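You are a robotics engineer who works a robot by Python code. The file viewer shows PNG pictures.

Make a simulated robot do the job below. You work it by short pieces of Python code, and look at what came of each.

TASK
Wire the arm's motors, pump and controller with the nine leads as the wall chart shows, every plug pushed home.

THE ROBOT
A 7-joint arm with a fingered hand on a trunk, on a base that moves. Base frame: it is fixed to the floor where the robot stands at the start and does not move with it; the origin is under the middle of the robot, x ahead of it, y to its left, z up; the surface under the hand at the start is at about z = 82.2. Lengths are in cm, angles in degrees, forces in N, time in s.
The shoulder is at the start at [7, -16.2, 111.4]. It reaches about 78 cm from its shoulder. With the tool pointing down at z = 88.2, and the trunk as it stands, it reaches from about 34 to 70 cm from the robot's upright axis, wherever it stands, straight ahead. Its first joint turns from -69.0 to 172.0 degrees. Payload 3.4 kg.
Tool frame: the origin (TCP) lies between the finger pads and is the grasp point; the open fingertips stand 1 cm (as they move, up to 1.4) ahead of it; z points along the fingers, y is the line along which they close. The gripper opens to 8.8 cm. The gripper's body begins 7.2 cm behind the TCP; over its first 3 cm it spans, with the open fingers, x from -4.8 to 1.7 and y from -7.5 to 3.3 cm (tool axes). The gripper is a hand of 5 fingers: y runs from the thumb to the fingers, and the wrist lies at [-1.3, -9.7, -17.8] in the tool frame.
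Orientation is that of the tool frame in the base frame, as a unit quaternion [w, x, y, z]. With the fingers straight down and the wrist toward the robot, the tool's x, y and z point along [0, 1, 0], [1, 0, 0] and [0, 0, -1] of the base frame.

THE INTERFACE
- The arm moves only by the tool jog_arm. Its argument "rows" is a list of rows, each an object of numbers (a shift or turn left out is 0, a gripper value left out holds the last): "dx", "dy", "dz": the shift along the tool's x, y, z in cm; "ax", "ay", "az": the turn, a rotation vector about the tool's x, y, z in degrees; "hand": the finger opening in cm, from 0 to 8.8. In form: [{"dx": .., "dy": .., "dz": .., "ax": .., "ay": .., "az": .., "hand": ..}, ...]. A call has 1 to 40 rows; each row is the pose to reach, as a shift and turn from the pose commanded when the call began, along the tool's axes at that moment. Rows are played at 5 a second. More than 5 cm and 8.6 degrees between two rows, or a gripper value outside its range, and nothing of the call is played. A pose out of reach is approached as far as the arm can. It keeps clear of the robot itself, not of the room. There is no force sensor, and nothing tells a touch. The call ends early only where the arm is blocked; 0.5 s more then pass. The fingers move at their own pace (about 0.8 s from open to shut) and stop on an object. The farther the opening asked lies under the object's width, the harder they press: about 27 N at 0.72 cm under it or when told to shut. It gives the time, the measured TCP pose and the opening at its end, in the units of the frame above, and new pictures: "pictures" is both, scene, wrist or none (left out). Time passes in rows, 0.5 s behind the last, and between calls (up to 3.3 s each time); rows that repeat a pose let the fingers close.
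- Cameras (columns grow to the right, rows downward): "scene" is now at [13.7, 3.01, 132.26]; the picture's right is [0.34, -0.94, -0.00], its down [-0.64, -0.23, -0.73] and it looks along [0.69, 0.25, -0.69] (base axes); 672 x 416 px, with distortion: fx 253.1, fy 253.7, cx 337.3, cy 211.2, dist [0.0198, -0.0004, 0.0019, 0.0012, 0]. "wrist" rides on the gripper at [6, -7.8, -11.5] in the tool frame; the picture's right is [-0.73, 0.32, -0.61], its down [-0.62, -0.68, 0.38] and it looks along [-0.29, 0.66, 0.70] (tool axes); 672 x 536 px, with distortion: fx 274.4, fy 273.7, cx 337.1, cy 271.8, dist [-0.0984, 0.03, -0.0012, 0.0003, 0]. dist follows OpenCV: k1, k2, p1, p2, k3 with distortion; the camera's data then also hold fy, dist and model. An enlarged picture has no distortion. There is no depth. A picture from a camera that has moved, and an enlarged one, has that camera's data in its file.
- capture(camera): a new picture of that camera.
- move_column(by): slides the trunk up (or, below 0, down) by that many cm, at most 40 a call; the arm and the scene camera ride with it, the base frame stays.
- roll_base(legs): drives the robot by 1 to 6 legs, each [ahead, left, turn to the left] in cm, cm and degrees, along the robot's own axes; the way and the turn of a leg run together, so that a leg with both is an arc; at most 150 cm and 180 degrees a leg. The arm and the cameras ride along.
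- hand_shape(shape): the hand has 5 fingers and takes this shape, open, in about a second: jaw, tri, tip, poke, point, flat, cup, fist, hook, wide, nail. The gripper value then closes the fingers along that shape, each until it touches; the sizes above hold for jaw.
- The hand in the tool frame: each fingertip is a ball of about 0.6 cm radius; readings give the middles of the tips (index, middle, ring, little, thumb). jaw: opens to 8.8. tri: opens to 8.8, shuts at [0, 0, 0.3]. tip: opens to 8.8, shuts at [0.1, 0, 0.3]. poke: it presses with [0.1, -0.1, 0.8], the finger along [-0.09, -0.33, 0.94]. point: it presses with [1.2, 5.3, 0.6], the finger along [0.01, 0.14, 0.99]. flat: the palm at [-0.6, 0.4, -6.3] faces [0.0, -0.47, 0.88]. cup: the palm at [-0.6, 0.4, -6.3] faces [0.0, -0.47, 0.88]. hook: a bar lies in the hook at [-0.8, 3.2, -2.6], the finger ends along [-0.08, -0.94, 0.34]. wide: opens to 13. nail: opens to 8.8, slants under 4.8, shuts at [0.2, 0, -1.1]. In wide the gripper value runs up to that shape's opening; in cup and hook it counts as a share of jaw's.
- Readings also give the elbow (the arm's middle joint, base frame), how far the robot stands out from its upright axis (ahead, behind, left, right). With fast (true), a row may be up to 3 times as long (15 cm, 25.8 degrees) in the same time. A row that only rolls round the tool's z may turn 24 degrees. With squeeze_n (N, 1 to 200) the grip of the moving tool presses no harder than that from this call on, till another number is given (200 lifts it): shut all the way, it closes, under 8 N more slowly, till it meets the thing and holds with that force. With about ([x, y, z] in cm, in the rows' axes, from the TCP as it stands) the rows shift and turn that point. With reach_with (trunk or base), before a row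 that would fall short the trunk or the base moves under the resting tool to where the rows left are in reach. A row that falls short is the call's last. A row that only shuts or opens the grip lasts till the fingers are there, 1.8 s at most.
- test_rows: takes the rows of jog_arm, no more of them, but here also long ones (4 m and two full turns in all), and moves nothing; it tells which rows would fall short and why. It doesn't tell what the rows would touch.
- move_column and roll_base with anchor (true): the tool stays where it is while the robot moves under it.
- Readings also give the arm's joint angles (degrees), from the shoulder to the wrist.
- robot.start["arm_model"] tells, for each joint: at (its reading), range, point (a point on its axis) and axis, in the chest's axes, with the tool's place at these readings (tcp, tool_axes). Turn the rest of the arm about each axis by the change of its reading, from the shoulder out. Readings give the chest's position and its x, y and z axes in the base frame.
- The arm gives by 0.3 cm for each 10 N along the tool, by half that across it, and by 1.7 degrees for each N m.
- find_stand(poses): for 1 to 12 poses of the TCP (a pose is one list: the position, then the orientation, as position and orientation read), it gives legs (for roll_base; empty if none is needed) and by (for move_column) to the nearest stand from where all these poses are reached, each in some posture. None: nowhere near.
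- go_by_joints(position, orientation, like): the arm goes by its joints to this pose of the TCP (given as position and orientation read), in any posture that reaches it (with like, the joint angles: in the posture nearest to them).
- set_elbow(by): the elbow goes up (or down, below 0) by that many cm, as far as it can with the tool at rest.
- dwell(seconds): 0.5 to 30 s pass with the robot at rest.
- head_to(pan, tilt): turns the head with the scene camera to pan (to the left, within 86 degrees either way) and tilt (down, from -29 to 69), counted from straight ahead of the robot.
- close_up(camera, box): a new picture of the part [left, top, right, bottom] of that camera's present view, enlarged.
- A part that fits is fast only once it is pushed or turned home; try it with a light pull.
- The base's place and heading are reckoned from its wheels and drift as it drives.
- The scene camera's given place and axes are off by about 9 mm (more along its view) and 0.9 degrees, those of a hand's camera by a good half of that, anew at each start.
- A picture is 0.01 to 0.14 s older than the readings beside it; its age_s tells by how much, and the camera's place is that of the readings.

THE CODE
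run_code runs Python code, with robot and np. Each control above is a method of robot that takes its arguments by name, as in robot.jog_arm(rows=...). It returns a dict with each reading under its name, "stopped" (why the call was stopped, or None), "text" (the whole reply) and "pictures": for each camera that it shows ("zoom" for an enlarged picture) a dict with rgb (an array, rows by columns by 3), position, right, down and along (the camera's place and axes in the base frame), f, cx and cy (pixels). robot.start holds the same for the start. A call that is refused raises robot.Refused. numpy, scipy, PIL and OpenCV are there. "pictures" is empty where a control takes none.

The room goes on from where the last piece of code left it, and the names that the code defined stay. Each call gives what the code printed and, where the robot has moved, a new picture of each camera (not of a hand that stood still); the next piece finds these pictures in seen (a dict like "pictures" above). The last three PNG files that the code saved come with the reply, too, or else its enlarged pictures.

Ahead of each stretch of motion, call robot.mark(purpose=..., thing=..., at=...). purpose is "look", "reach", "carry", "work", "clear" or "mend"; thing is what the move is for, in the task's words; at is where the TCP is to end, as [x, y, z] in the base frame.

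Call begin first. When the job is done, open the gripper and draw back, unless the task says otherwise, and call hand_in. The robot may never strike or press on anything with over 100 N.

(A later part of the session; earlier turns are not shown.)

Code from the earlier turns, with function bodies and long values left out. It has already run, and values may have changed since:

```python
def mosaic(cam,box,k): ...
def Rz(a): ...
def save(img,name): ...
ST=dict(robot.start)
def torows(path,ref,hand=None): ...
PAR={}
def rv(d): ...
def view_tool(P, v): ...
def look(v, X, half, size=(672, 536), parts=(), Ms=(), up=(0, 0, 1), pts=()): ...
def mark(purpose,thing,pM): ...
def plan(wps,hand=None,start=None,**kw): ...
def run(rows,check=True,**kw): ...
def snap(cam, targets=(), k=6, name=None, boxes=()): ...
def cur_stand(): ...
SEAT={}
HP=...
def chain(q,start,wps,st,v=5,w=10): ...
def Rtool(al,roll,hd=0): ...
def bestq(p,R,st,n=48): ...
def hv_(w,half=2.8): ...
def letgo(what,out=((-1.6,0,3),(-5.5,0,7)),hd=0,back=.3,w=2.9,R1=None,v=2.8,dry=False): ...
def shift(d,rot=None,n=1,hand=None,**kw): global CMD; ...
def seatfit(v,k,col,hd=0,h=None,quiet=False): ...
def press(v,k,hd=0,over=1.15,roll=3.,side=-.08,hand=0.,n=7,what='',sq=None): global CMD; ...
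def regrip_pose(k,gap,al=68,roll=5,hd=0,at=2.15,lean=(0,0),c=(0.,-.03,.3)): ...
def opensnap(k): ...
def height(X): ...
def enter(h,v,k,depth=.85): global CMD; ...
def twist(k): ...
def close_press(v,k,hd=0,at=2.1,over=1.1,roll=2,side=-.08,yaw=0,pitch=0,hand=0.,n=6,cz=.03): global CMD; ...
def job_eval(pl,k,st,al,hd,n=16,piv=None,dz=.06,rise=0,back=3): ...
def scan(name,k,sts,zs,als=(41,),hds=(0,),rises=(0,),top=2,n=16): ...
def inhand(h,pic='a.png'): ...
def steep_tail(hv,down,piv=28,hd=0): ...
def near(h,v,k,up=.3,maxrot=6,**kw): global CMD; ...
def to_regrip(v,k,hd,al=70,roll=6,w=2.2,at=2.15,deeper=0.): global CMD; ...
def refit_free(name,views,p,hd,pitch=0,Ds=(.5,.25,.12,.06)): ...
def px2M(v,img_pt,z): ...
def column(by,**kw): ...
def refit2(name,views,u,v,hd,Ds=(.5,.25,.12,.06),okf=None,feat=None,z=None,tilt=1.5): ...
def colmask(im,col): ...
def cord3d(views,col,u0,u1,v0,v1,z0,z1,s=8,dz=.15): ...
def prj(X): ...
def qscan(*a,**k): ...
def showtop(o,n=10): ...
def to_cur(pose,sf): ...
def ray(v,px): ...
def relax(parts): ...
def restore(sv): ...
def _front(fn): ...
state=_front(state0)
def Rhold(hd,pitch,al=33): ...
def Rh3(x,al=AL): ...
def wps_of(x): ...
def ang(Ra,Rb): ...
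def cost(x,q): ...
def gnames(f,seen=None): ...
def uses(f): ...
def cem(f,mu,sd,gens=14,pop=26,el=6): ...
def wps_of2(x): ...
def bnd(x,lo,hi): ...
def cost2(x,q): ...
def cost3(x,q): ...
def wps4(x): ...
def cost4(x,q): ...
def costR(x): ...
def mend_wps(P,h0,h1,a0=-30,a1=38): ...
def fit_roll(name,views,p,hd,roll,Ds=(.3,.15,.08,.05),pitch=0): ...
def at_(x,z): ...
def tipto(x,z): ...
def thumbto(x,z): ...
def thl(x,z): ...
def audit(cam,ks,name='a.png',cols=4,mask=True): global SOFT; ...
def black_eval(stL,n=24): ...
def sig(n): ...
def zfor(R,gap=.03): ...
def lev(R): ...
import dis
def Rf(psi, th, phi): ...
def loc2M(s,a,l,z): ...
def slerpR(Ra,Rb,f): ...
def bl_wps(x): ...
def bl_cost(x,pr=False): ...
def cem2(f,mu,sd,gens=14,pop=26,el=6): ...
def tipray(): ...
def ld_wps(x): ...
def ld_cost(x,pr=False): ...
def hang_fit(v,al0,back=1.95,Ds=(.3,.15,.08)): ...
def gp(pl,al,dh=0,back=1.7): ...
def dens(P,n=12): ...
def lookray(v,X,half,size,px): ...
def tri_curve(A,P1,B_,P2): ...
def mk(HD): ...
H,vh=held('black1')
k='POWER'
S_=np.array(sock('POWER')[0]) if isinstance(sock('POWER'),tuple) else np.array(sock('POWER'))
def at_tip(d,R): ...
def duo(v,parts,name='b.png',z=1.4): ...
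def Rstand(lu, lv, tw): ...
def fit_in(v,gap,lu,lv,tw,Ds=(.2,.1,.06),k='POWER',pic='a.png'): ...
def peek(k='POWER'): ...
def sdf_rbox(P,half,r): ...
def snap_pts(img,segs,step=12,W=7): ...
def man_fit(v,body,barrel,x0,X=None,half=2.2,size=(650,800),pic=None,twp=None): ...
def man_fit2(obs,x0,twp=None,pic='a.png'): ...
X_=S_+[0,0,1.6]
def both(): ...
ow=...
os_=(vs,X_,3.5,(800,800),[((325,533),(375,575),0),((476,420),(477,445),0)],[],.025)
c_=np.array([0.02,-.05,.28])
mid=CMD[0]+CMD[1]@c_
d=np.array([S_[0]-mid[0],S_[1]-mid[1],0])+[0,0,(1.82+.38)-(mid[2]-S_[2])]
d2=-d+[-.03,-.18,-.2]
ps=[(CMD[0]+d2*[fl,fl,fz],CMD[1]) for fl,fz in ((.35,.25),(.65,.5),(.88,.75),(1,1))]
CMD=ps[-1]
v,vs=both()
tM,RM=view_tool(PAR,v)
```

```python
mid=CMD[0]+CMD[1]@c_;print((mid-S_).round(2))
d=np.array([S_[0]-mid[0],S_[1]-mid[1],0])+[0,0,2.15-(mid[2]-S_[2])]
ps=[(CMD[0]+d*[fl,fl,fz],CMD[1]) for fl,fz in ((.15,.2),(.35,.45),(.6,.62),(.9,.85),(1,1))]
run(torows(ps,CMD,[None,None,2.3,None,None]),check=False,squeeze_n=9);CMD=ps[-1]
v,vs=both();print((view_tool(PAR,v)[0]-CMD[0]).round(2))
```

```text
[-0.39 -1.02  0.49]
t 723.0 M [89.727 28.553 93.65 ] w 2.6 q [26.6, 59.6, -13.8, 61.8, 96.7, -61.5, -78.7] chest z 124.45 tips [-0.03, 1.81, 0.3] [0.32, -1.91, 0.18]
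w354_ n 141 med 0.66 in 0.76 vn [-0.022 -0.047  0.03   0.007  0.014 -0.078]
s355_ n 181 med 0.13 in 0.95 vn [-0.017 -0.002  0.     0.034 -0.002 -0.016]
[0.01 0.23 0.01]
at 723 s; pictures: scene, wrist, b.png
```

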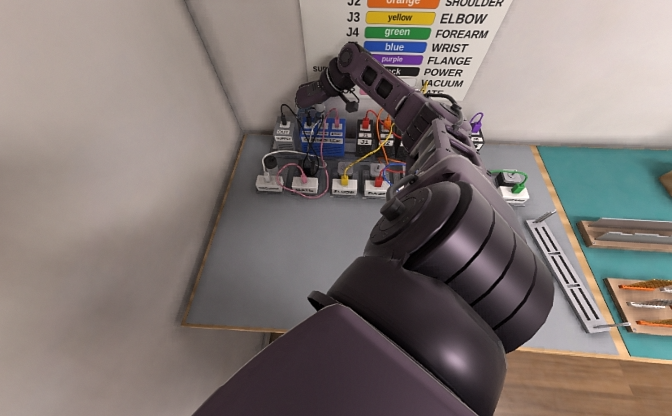

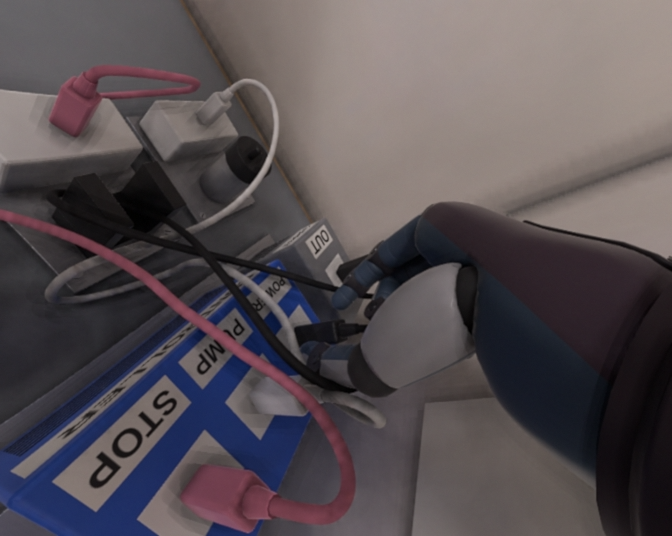

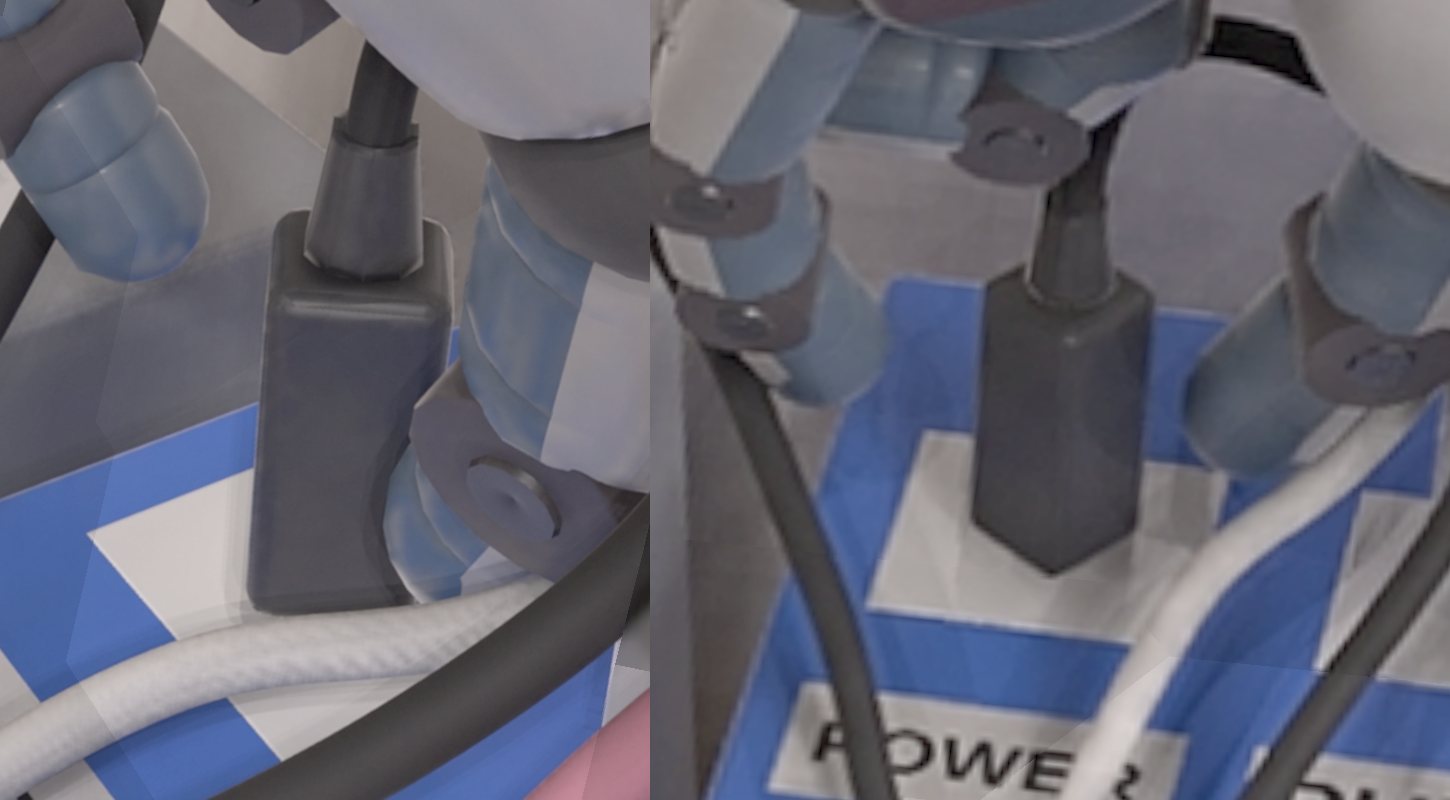

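```python
ow=(v,X_,2.2,(650,800),[((270,260),(248,585),0),((262,611),(330,613),0),((285,211),(305,210),0),((428,219),(440,222),0),((453,250),(452,340),0)],[],.012)
os_=(vs,X_,3.5,(800,800),[((335,300),(322,510),0),((332,530),(390,570),0),((415,568),(475,538),0),((503,310),(488,515),0),((345,280),(372,267),0),((468,272),(495,290),0)],[],.02)
x,pl=man_fit2([ow,os_],[.08,-3,3,52],twp=None)
audit('scene',['OUT','PUMP','STOP','J1'],name='b.png',cols=4)
```

```text
gap 0.02 lean -1.2 5.2 twist 55.3 [0.09 0.06] sd [0.01 0.34 0.38 0.85] rms 2.33 idx [-2.17 -1.64 -1.54] thumb [-2.07  0.82  1.28]
s356_ n 47 med 0.12 in 1.00 vn [-0.005 -0.001  0.001  0.003 -0.003  0.008]
== OUT gap 0.043 centred 0.047 off [-0.02  0.06] lean [ 0.9 -0.3] dist 79 elev 41 n 79
s357_ n 35 med 0.12 in 1.00 vn [-0.003  0.001 -0.001 -0.001  0.008  0.008]
== PUMP gap 0.035 centred 0.035 off [-0.01  0.09] lean [1.7 8.6] dist 77 elev 42 n 65
s358_ n 61 med 0.10 in 1.00 vn [-0.005  0.002 -0.     0.006  0.007  0.006]
== STOP gap 0.045 centred 0.045 off [0.   0.01] lean [ 0.4 -0.6] dist 77 elev 42 n 74
s359_ n 91 med 0.05 in 1.00 vn [-0.005  0.001  0.001  0.003  0.005  0.005]
== J1 gap 0.025 centred 0.033 off [ 0.01 -0.02] lean [ 1.3 -0.8] dist 77 elev 42 n 96
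at 723 s; pictures: a.png, b.png
```

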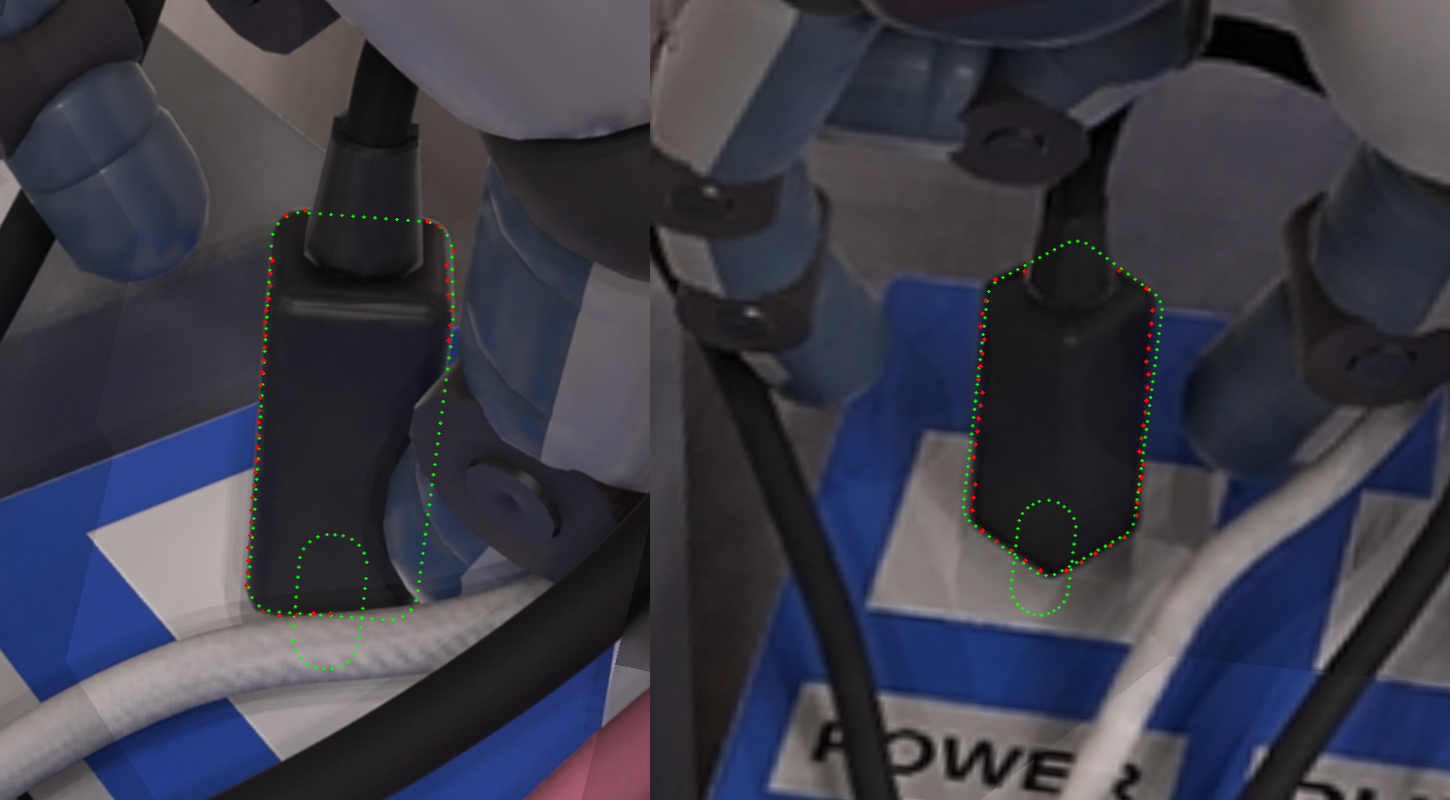

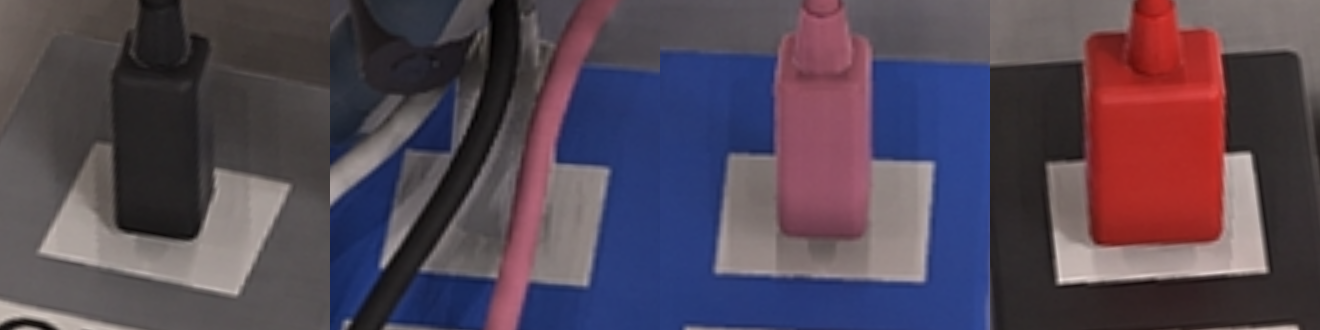

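```python
f=audit;print(' '.join(str(i.argval) if i.opname.startswith(('LOAD','STORE')) else (i.argrepr if i.opname=='BINARY_OP' else '') for i in dis.get_instructions(f)).replace('  ',' ')[:2500])
print(' '.join(str(i.argval) if i.opname.startswith(('LOAD','STORE')) else (i.argrepr if i.opname=='BINARY_OP' else '') for i in dis.get_instructions(seatfit)).replace('  ',' ')[:2500])
```

```text
ims ks  k sock k s snap ('cam', 's') (0, 0, 1.2) + k FR  cam wrist  s (-1.5, 2.5, -1) + s (-1.5, -2.5, -1) +  + 6 ('k',) vv cam wrist  mask  polymask vv HM28  vv mask None COLOF k white SOFT k ROUND  twist k  0 hd SEAT k body vv hide None locate vv NEAR k (0.3, 0.12, 0.05) Ms vv hide None SEAT k old seatfit ('vv', 'k') COLOF k hd True ('quiet',)  ('gp', 'Mb') SEAT k local  ('p', 'R') ('p', 's') - d ray vv (336, 250)  o dd s o - r r None 2 rh d 2 d None 2 rh @ rh rh @ / r 2 * - g0 print == k gap %.3f centred %.3f gp g0 % off d None 2 round 2 lean np degrees R None 2 0  round 1 dist %.0f elev %.0f np linalg norm r np degrees np arctan2 r 2  np linalg norm rh   % n len resid PAR Mb 0   AUD setdefault k  append cam round gp 3 round g0 3   ims append np array look ('vv', 's') (0, 0, 0.9) + 2.2 (330, 330)     False SOFT len ims cols %  ims append np zeros_like ims 0   len ims cols %  save np vstack range 0 len ims cols  i   i np hstack ims i i cols +    i name   Exception  e print k fail repr e None 80   Ms Mb None e  None e     i 
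 None best (0.0, 0.35, 0.7, 1.0)  z0 k ROUND  (0,) (0, -12, 12)  tw Plug in_ k + col sock k 0 0 z0 + Rz np radians ('hd', 'tw') +  RSEAT @ M 0.06 0.06 0.6 4 4 k ROUND  3 10 ('sig',) P col white  SOFT  soften P  (0.25, 0.12, 0.05)  D measure_all ('v', 'P') body  D Mb Mb  solve ('Mb', 'P') pn 2 3 ('c', 'it')   Mb  abs resid PAR Mb 0  1.2 sum  0 n best ('n', 'best') 0 2 +  n PAR P pn copy ('Mb', 'P') best   best 0 48     best ('n', 'par') ('Mb', 'P') par PAR P pn None P SEAT k None P local  ('p', 'R') p sock k - d quiet  print %s: gap %.3f k d 2  % off d None 2 lean np degrees R None 2 0  round 1 points n  h view_tool PAR v  t Rt Rt T R @ h R0 np r_ Rt T p t - @ 0 0 0  PAR h pn None None None d 2 Mb
at 723 s; pictures: none, as the robot has not moved
```

```python
seatfit(vs,'POWER','black',55);print(twist('POWER'))
audit('scene',['POWER','POWER','OUT'],name='a.png',cols=3)
audit('wrist',['POWER'],name='b.png',cols=1,mask=False)
```

```text
POWER: gap 0.067 off [ 0.01  -0.016] lean [-1.5  2.9] points 70
55.996716343284454
s360_ n 35 med 0.11 in 0.94 vn [-0.001  0.004 -0.002  0.008  0.004  0.025]
== POWER gap 0.064 centred 0.069 off [0.01 0.  ] lean [-1.3  2.8] dist 78 elev 42 n 70
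s361_ n 35 med 0.12 in 0.94 vn [-0.001  0.004 -0.003  0.009  0.004  0.025]
== POWER gap 0.064 centred 0.069 off [0.01 0.  ] lean [-1.2  2.8] dist 78 elev 42 n 70
s362_ n 47 med 0.12 in 1.00 vn [-0.005 -0.     0.001  0.003 -0.003  0.008]
== OUT gap 0.045 centred 0.048 off [-0.02  0.07] lean [ 1.  -0.2] dist 79 elev 41 n 79
w363_ n 25 med 0.37 in 0.88 vn [-0.012 -0.005 -0.012  0.008  0.004 -0.01 ]
== POWER gap -0.108 centred 0.032 off [0.1  0.13] lean [-4.4  1.5] dist 16 elev 42 n 58
at 723 s; pictures: a.png, b.png
```

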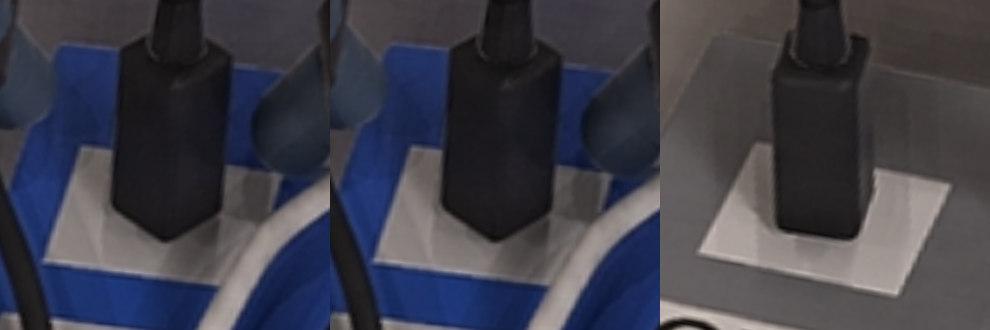

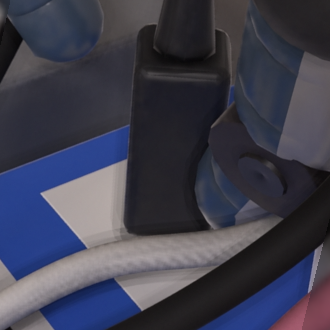

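```python
tM,RM=view_tool(PAR,v);q=np.array(ST['joint angles'],float);cN=np.array([0.02,-.05,.28])
for hd in (-15,-25,-32):
    Rn=Rtool(74,5,hd);m=S_+[.03,-.08,2.35];tgt=(m-Rn@cN,Rn)
    Q,qq,ix,ps=chain(q,(tM,RM),[tgt],cur_stand(),v=1,w=6);print(hd,qq.round(),Q[-1].round(),[(tgt[0]+Rn@x).round(1).tolist() for x in HP[3:6]])
```

```text
-15 [19. 25. 30. 34. 37. 38.] [ 17.  66. -17.  82.  69. -43. -26.] [[76.7, 22.7, 101.9], [78.3, 19.9, 102.3], [79.6, 22.3, 100.1]]
-25 [19. 25. 30. 34. 37. 38. 37. 35.] [ 16.  65. -17.  86.  54. -46.  -6.] [[76.0, 25.1, 101.9], [77.0, 22.0, 102.3], [78.8, 24.2, 100.1]]
-32 [19. 25. 30. 34. 37. 38. 37. 35. 31.] [ 16.  63. -16.  88.  45. -50.   5.] [[75.7, 26.8, 101.9], [76.3, 23.6, 102.3], [78.4, 25.5, 100.1]]
at 723 s; pictures: none, as the robot has not moved
```

```python
hd=-27;Rn=Rtool(74,5,hd);m=S_+[.05,-.08,2.35];tgt=(m-Rn@cN,Rn)
mark('work','grip black plug in POWER square to its faces',tgt[0])
rows=plan([tgt],start=CMD,v=1,w=7,hand=(2.2,0,.3));r=run(rows);CMD=tgt
v,vs=both();print((view_tool(PAR,v)[0]-CMD[0]).round(2))
seatfit(vs,'POWER','black',55);print(twist('POWER'));pP,RP=SEAT['POWER'].local();tM,RM=view_tool(PAR,v)
print([(tM+RM@np.array(v['tips'][i])-S_).round(2).tolist() for i in (0,4)],(pP-RP[:,0]*2.3-S_).round(2))
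```

```text
t 725.2 M [89.9   28.372 93.86 ] w 2.07 q [16.8, 65.0, -17.8, 87.3, 51.0, -47.1, -1.5] chest z 124.38 tips [0.01, 1.75, 0.41] [0.0, -1.76, 0.26]
w364_ n 127 med 0.72 in 0.89 vn [-0.027 -0.035  0.02  -0.009 -0.003 -0.045]
s365_ n 185 med 0.13 in 0.97 vn [-0.006  0.005 -0.005  0.028 -0.003 -0.002]
[0.05 0.05 0.05]
POWER: gap 0.028 off [ 0.013 -0.036] lean [-0.6  5.3] points 46
58.525594744969844
[[0.97, 1.55, 2.43], [-0.67, -1.56, 2.28]] [ 0.04 -0.25  2.32]
at 725 s; pictures: scene, wrist, b.png
```

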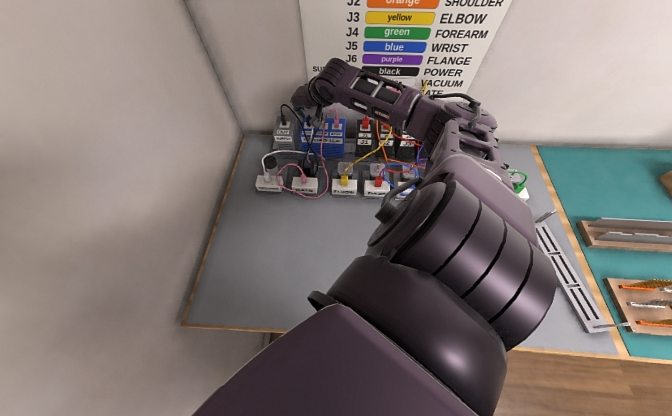

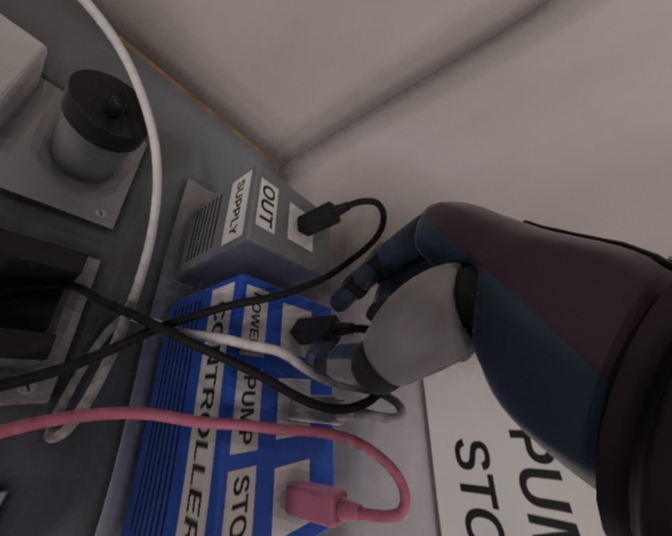

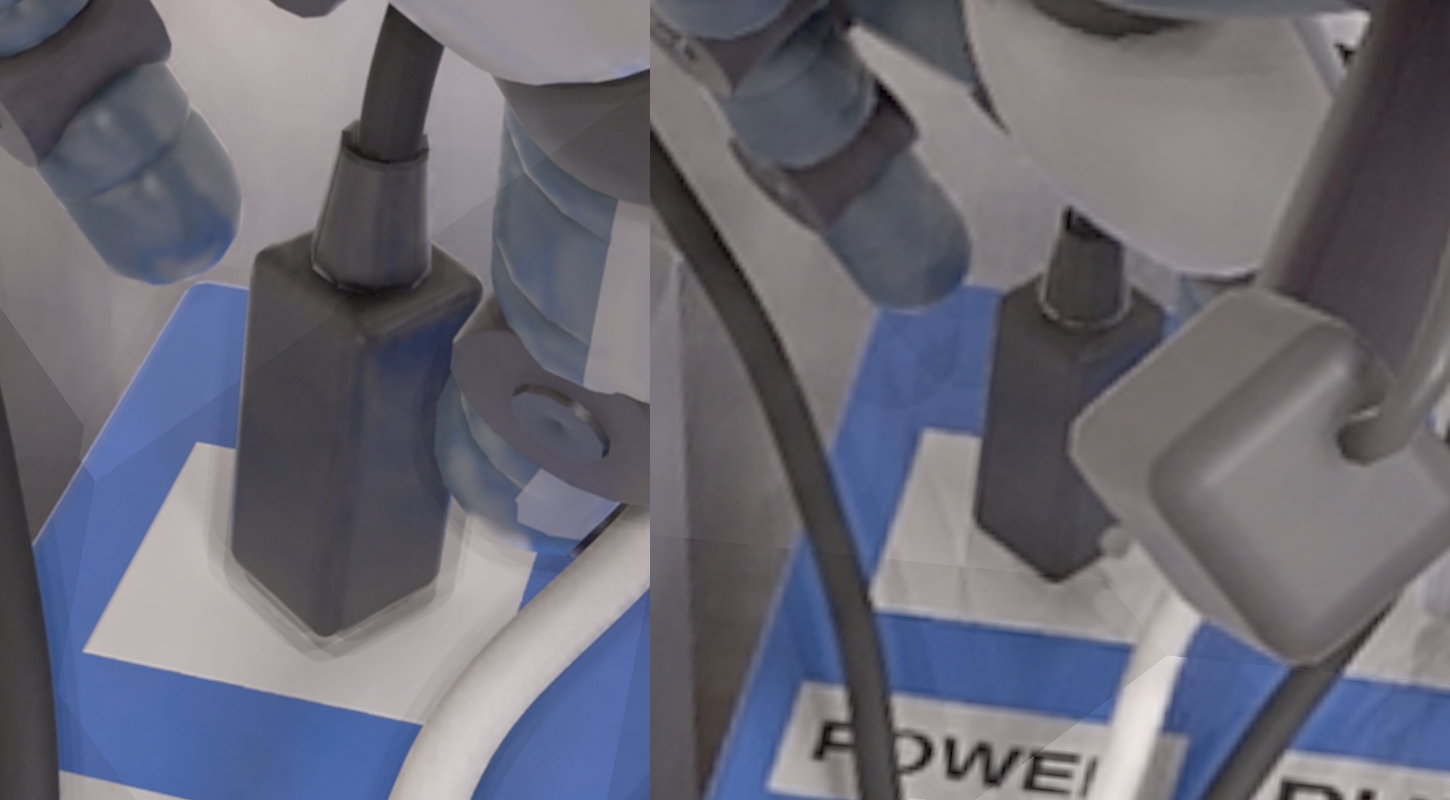

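```python
Z=Rz(np.radians(hd));R0_=RM;m0=S_+[0.0,-.12,2.38];ps=[(m0-R0_@cN,R0_)]*2;hs=[None,.3]
for f in (.15,.45,.75,1):
    m=S_+[0,0,2.38]+Z@np.array([0,-.1*f,-1.05*f]);R=rv(Z[:,0]*1.5*f)@R0_;ps.append((m-R@cN,R));hs.append(None)
mark('work','press black plug home in POWER',ps[-1][0])
run(torows(ps,(tM,RM),hs),squeeze_n=17);CMD=ps[-1]
v,vs=both();print((view_tool(PAR,v)[0]-CMD[0]).round(2));vq=state(H,k,twist(k));print(twist(k))
```

```text
t 727.6 M [89.713 28.179 93.36 ] w 0.59 q [14.7, 64.7, -16.9, 86.9, 50.3, -43.8, -1.2] chest z 124.47 tips [0.35, 0.74, 0.44] [-0.13, -1.14, 0.19]
w366_ n 64 med 2.05 in 0.48 vn [-0.028  0.075 -0.062 -0.012  0.061 -0.017]
s367_ n 166 med 0.12 in 0.97 vn [-0.012 -0.001 -0.001  0.035  0.001 -0.008]
[0.03 0.04 0.43]
w368_ n 136 med 0.53 in 0.79 vn [-0.073  0.094 -0.132 -0.058  0.075  0.011]
POWER: gap -0.125 off [ 0.052 -0.062] lean [-10.7   0.7] points 20
fingers at [-1.63 -0.63  0.12] defl [-0.1   0.13  0.35] w 0.59 [0.35, 0.74, 0.44] [-0.13, -1.14, 0.19]
75.54836918245049
at 728 s; pictures: scene, wrist, b.png, a.png
```

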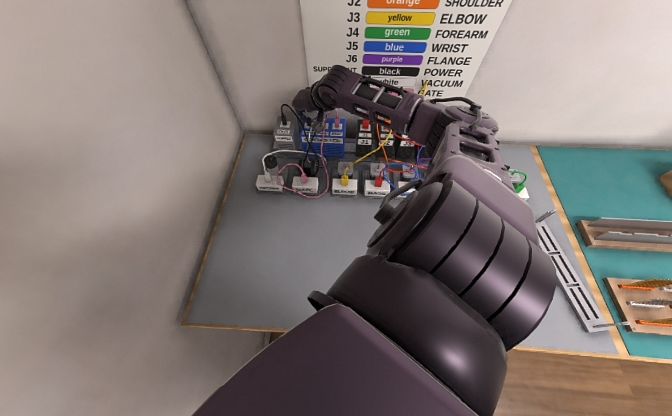

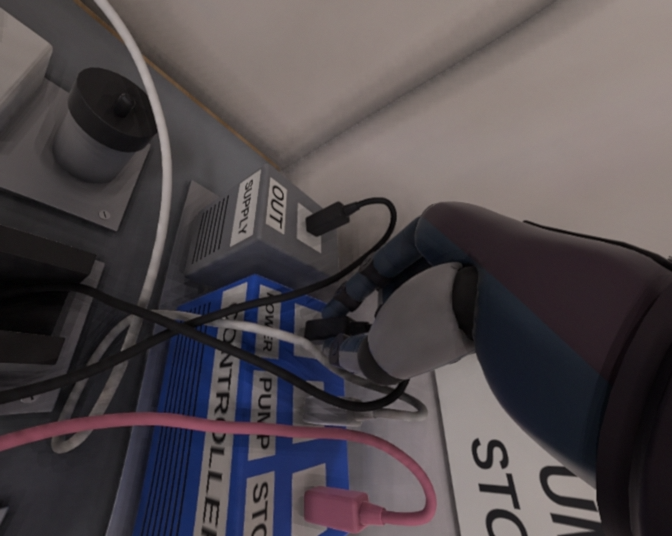

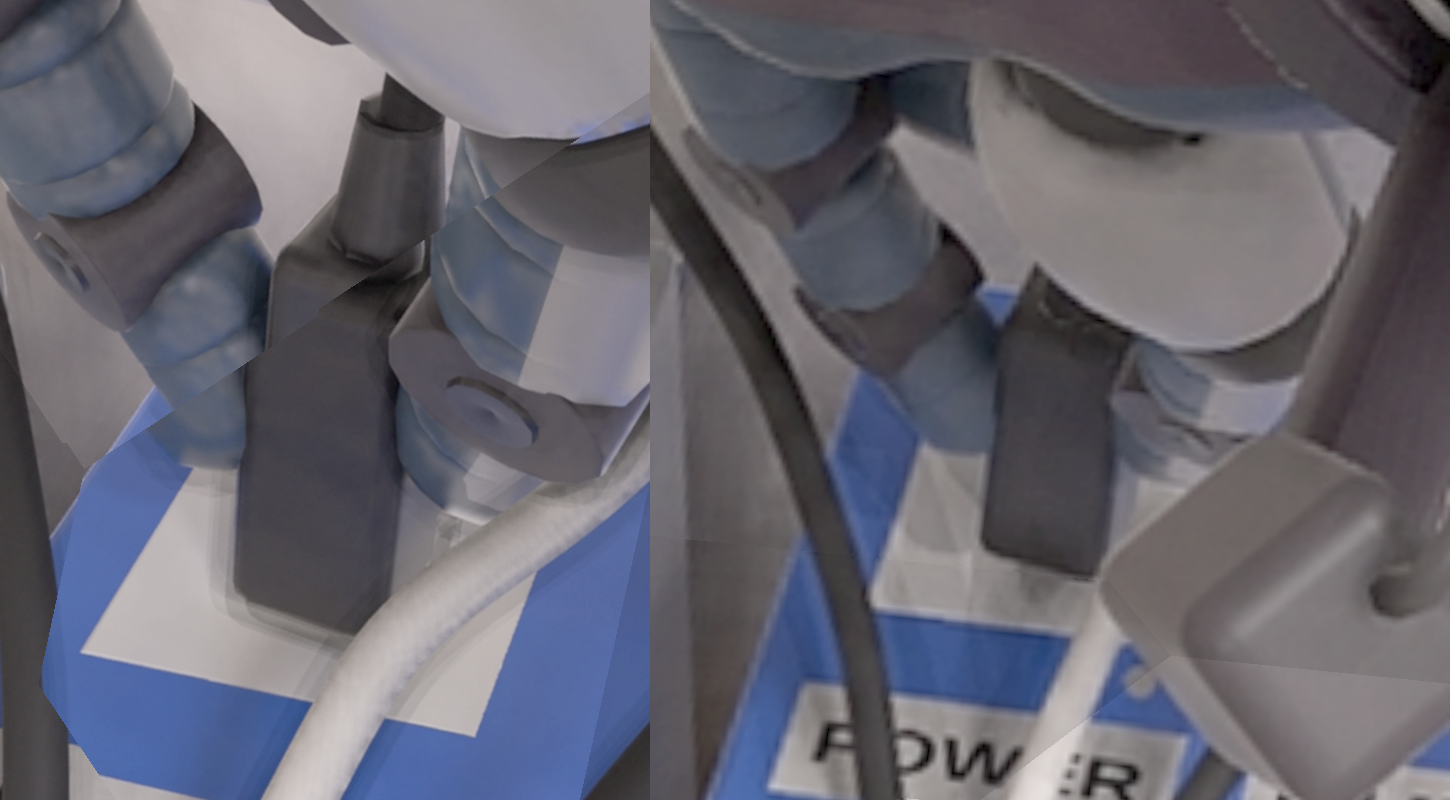

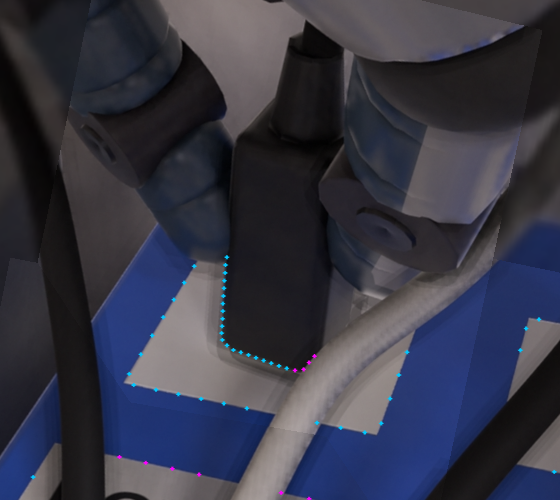

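```python
shift(np.array([-.02,.27,-.3]),n=2)
v,vs=both();print((view_tool(PAR,v)[0]-CMD[0]).round(2))
tM,RM=view_tool(PAR,v);print([(tM+RM@np.array(v['tips'][i])-S_).round(2).tolist() for i in (0,4)])
seatfit(vs,'POWER','black',82);print(twist('POWER'))
```

```text
t 729.1 M [89.567 28.614 93.11 ] w 0.47 q [15.0, 64.0, -17.3, 86.6, 49.9, -43.8, -1.2] chest z 124.47 tips [0.2, 0.58, 0.35] [-0.58, -1.09, 0.17]
w369_ n 126 med 0.56 in 0.85 vn [ 0.011 -0.073  0.031 -0.015  0.049  0.026]
s370_ n 170 med 0.10 in 0.95 vn [-0.017 -0.003  0.002  0.03  -0.007 -0.011]
[-0.02 -0.04  0.55]
[[0.07, 0.78, 1.54], [-0.09, -1.05, 1.73]]
POWER: gap 0.106 off [-0.012  0.088] lean [0.4 5.2] points 42
98.57150701147789
at 729 s; pictures: scene, wrist, b.png
```

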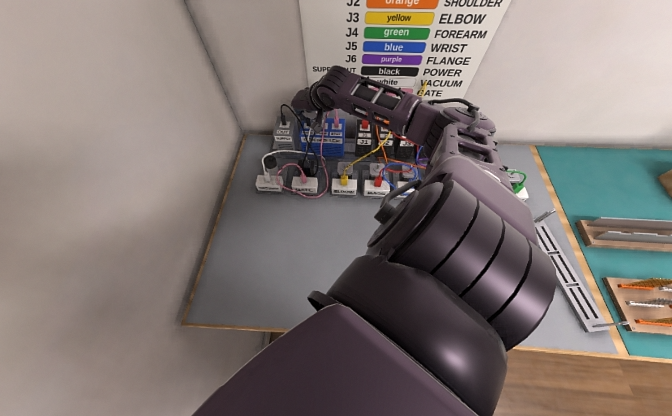

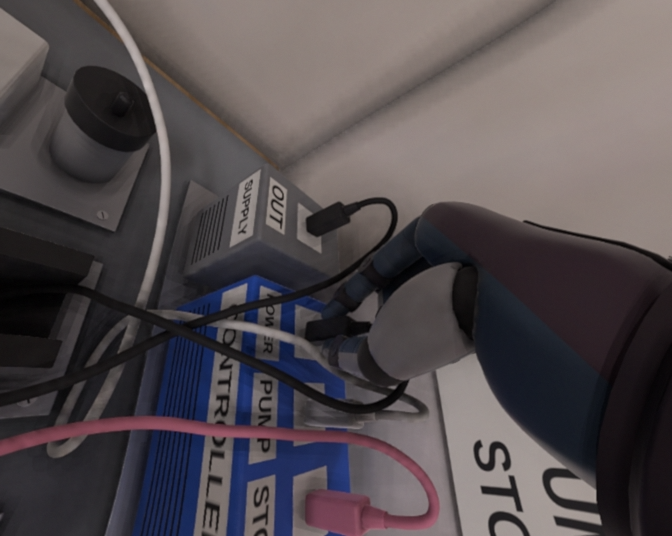

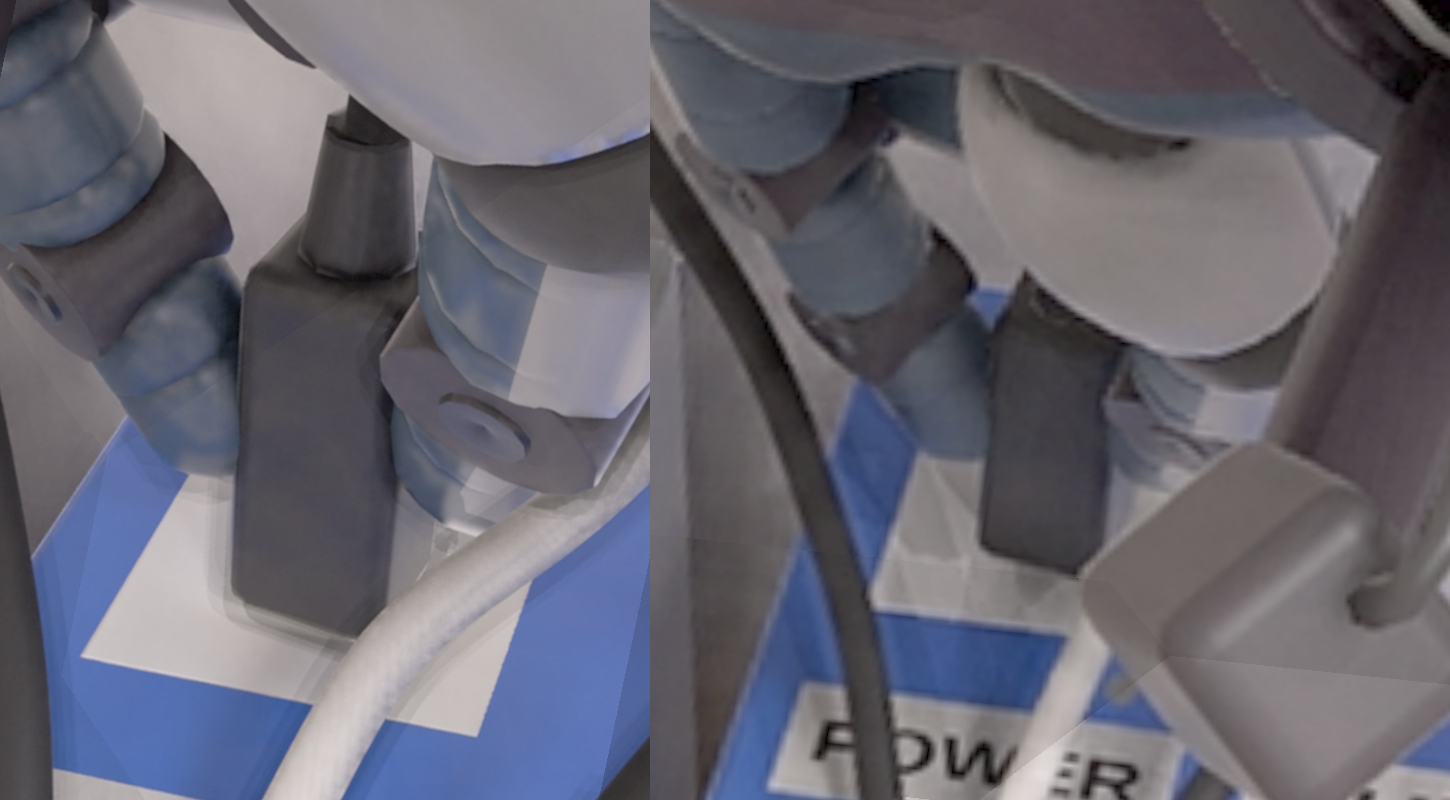

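```python
cU=np.array([-.02,-.2,.3]);mid=CMD[0]+CMD[1]@cU;print((mid-S_).round(2))
d=np.array([S_[0]-mid[0],S_[1]-mid[1],(1.66+.28)-(mid[2]-S_[2])]);print(d.round(2))
mark('work','light pull on black plug in POWER',CMD[0]+d)
p1=CMD[0]+[0,.14,0];ps=[(p1,CMD[1])]*2+[(p1+(CMD[0]+d-p1)*f,CMD[1]) for f in (.4,.8,1)]
run(torows(ps,CMD),check=False);CMD=ps[-1]
v,vs=both();print((view_tool(PAR,v)[0]-CMD[0]).round(2))
tM,RM=view_tool(PAR,v);print([(tM+RM@np.array(v['tips'][i])-S_).round(2).tolist() for i in (0,4)])
```

```text
[-0.09  0.03  1.01]
[ 0.09 -0.03  0.93]
t 730.6 M [89.786 28.607 93.48 ] w 0.14 q [15.4, 64.4, -17.2, 87.1, 50.1, -44.6, -1.1] chest z 124.49 tips [0.14, 0.86, 0.41] [-0.37, -1.29, 0.27]
w371_ n 120 med 0.52 in 0.81 vn [-0.004 -0.072 -0.036 -0.04   0.059 -0.004]
s372_ n 168 med 0.10 in 0.96 vn [-0.014 -0.001  0.001  0.036 -0.001 -0.011]
[ 0.03  0.03 -0.11]
[[0.41, 1.04, 1.8], [-0.18, -1.1, 1.83]]
at 731 s; pictures: scene, wrist, b.png
```

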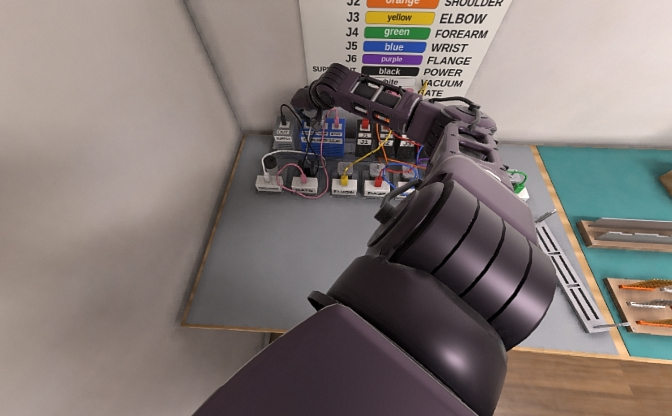

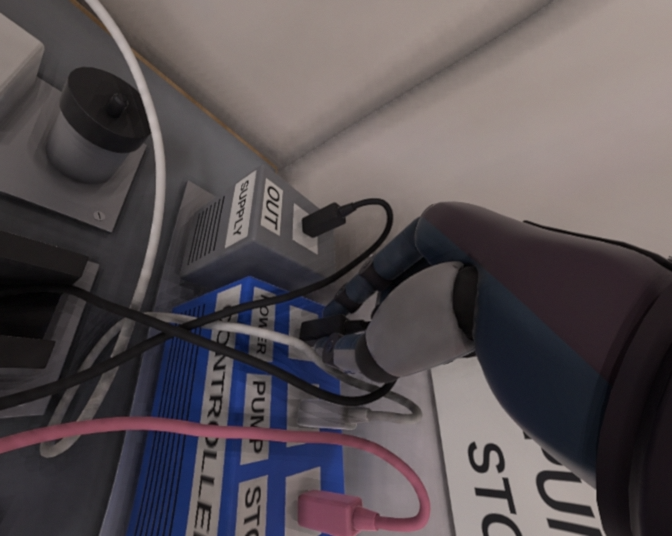

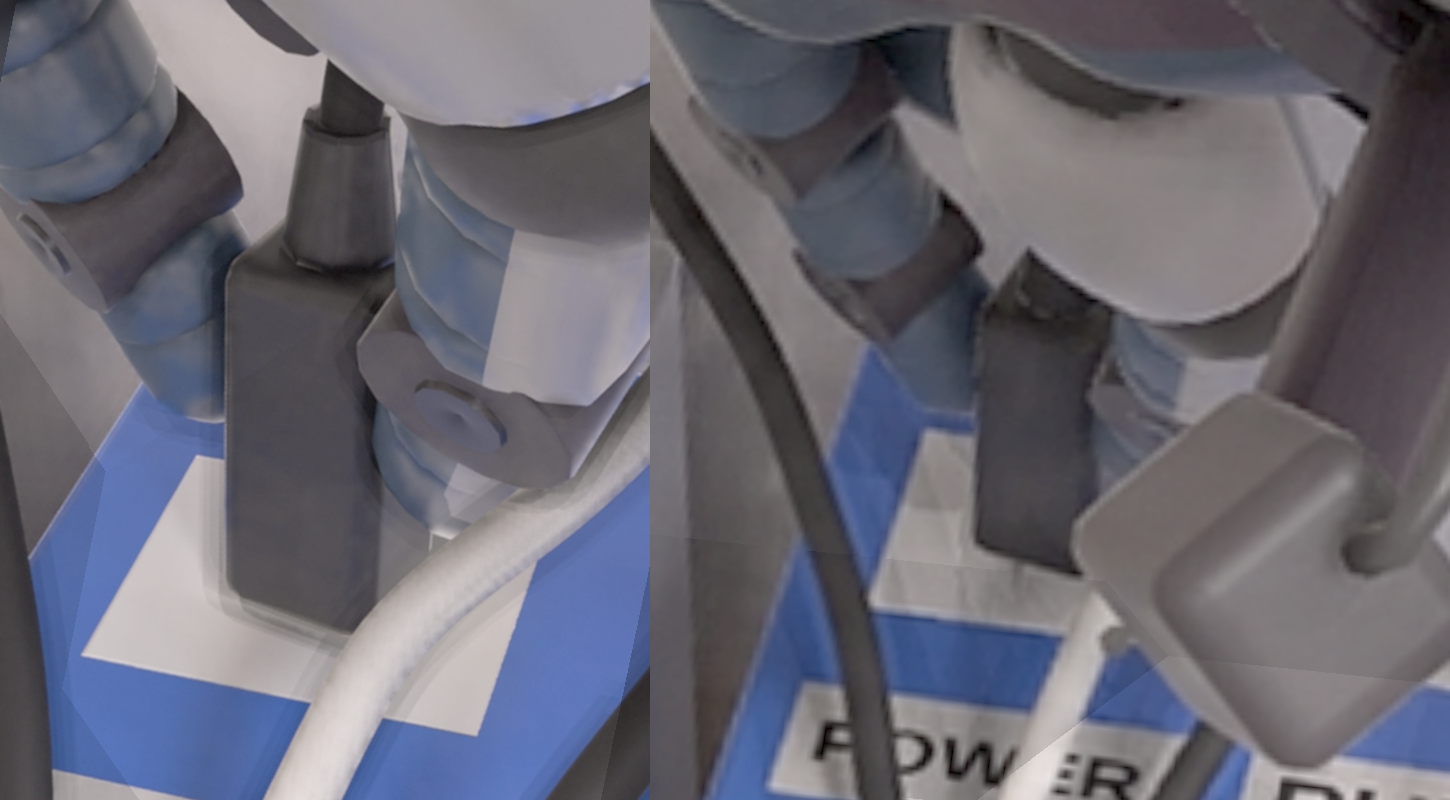

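```python
letgo('black plug in POWER',out=((-.5,0,2.5),(-2.5,0,5.5),(-7,0,8)),hd=-12,back=.1,w=2.2)
vs=snap('scene');vs['pics']+=mosaic('scene',[255,95,365,205],5);save(look(vs,np.array([83,28,91.]),13,size=(900,900)),'a.png')
vw=snap('wrist',[S_+[0,0,2],S_+[0,-4,2]],4);save(look(vw,S_+[0,-1,2],7,size=(900,700)),'b.png')
```

```text
margin 22.0 [ 12.  72. -12. 110.  47. -59.  17.] every row is in reach
t 733.4 M [ 82.727  29.935 101.32 ] w 2.34 q [11.6, 72.5, -11.6, 110.9, 46.3, -59.0, 17.5] chest z 124.49 tips [-0.07, 1.6, 0.23] [0.11, -1.83, 0.17]
at 733 s; pictures: scene, wrist, a.png, b.png
```

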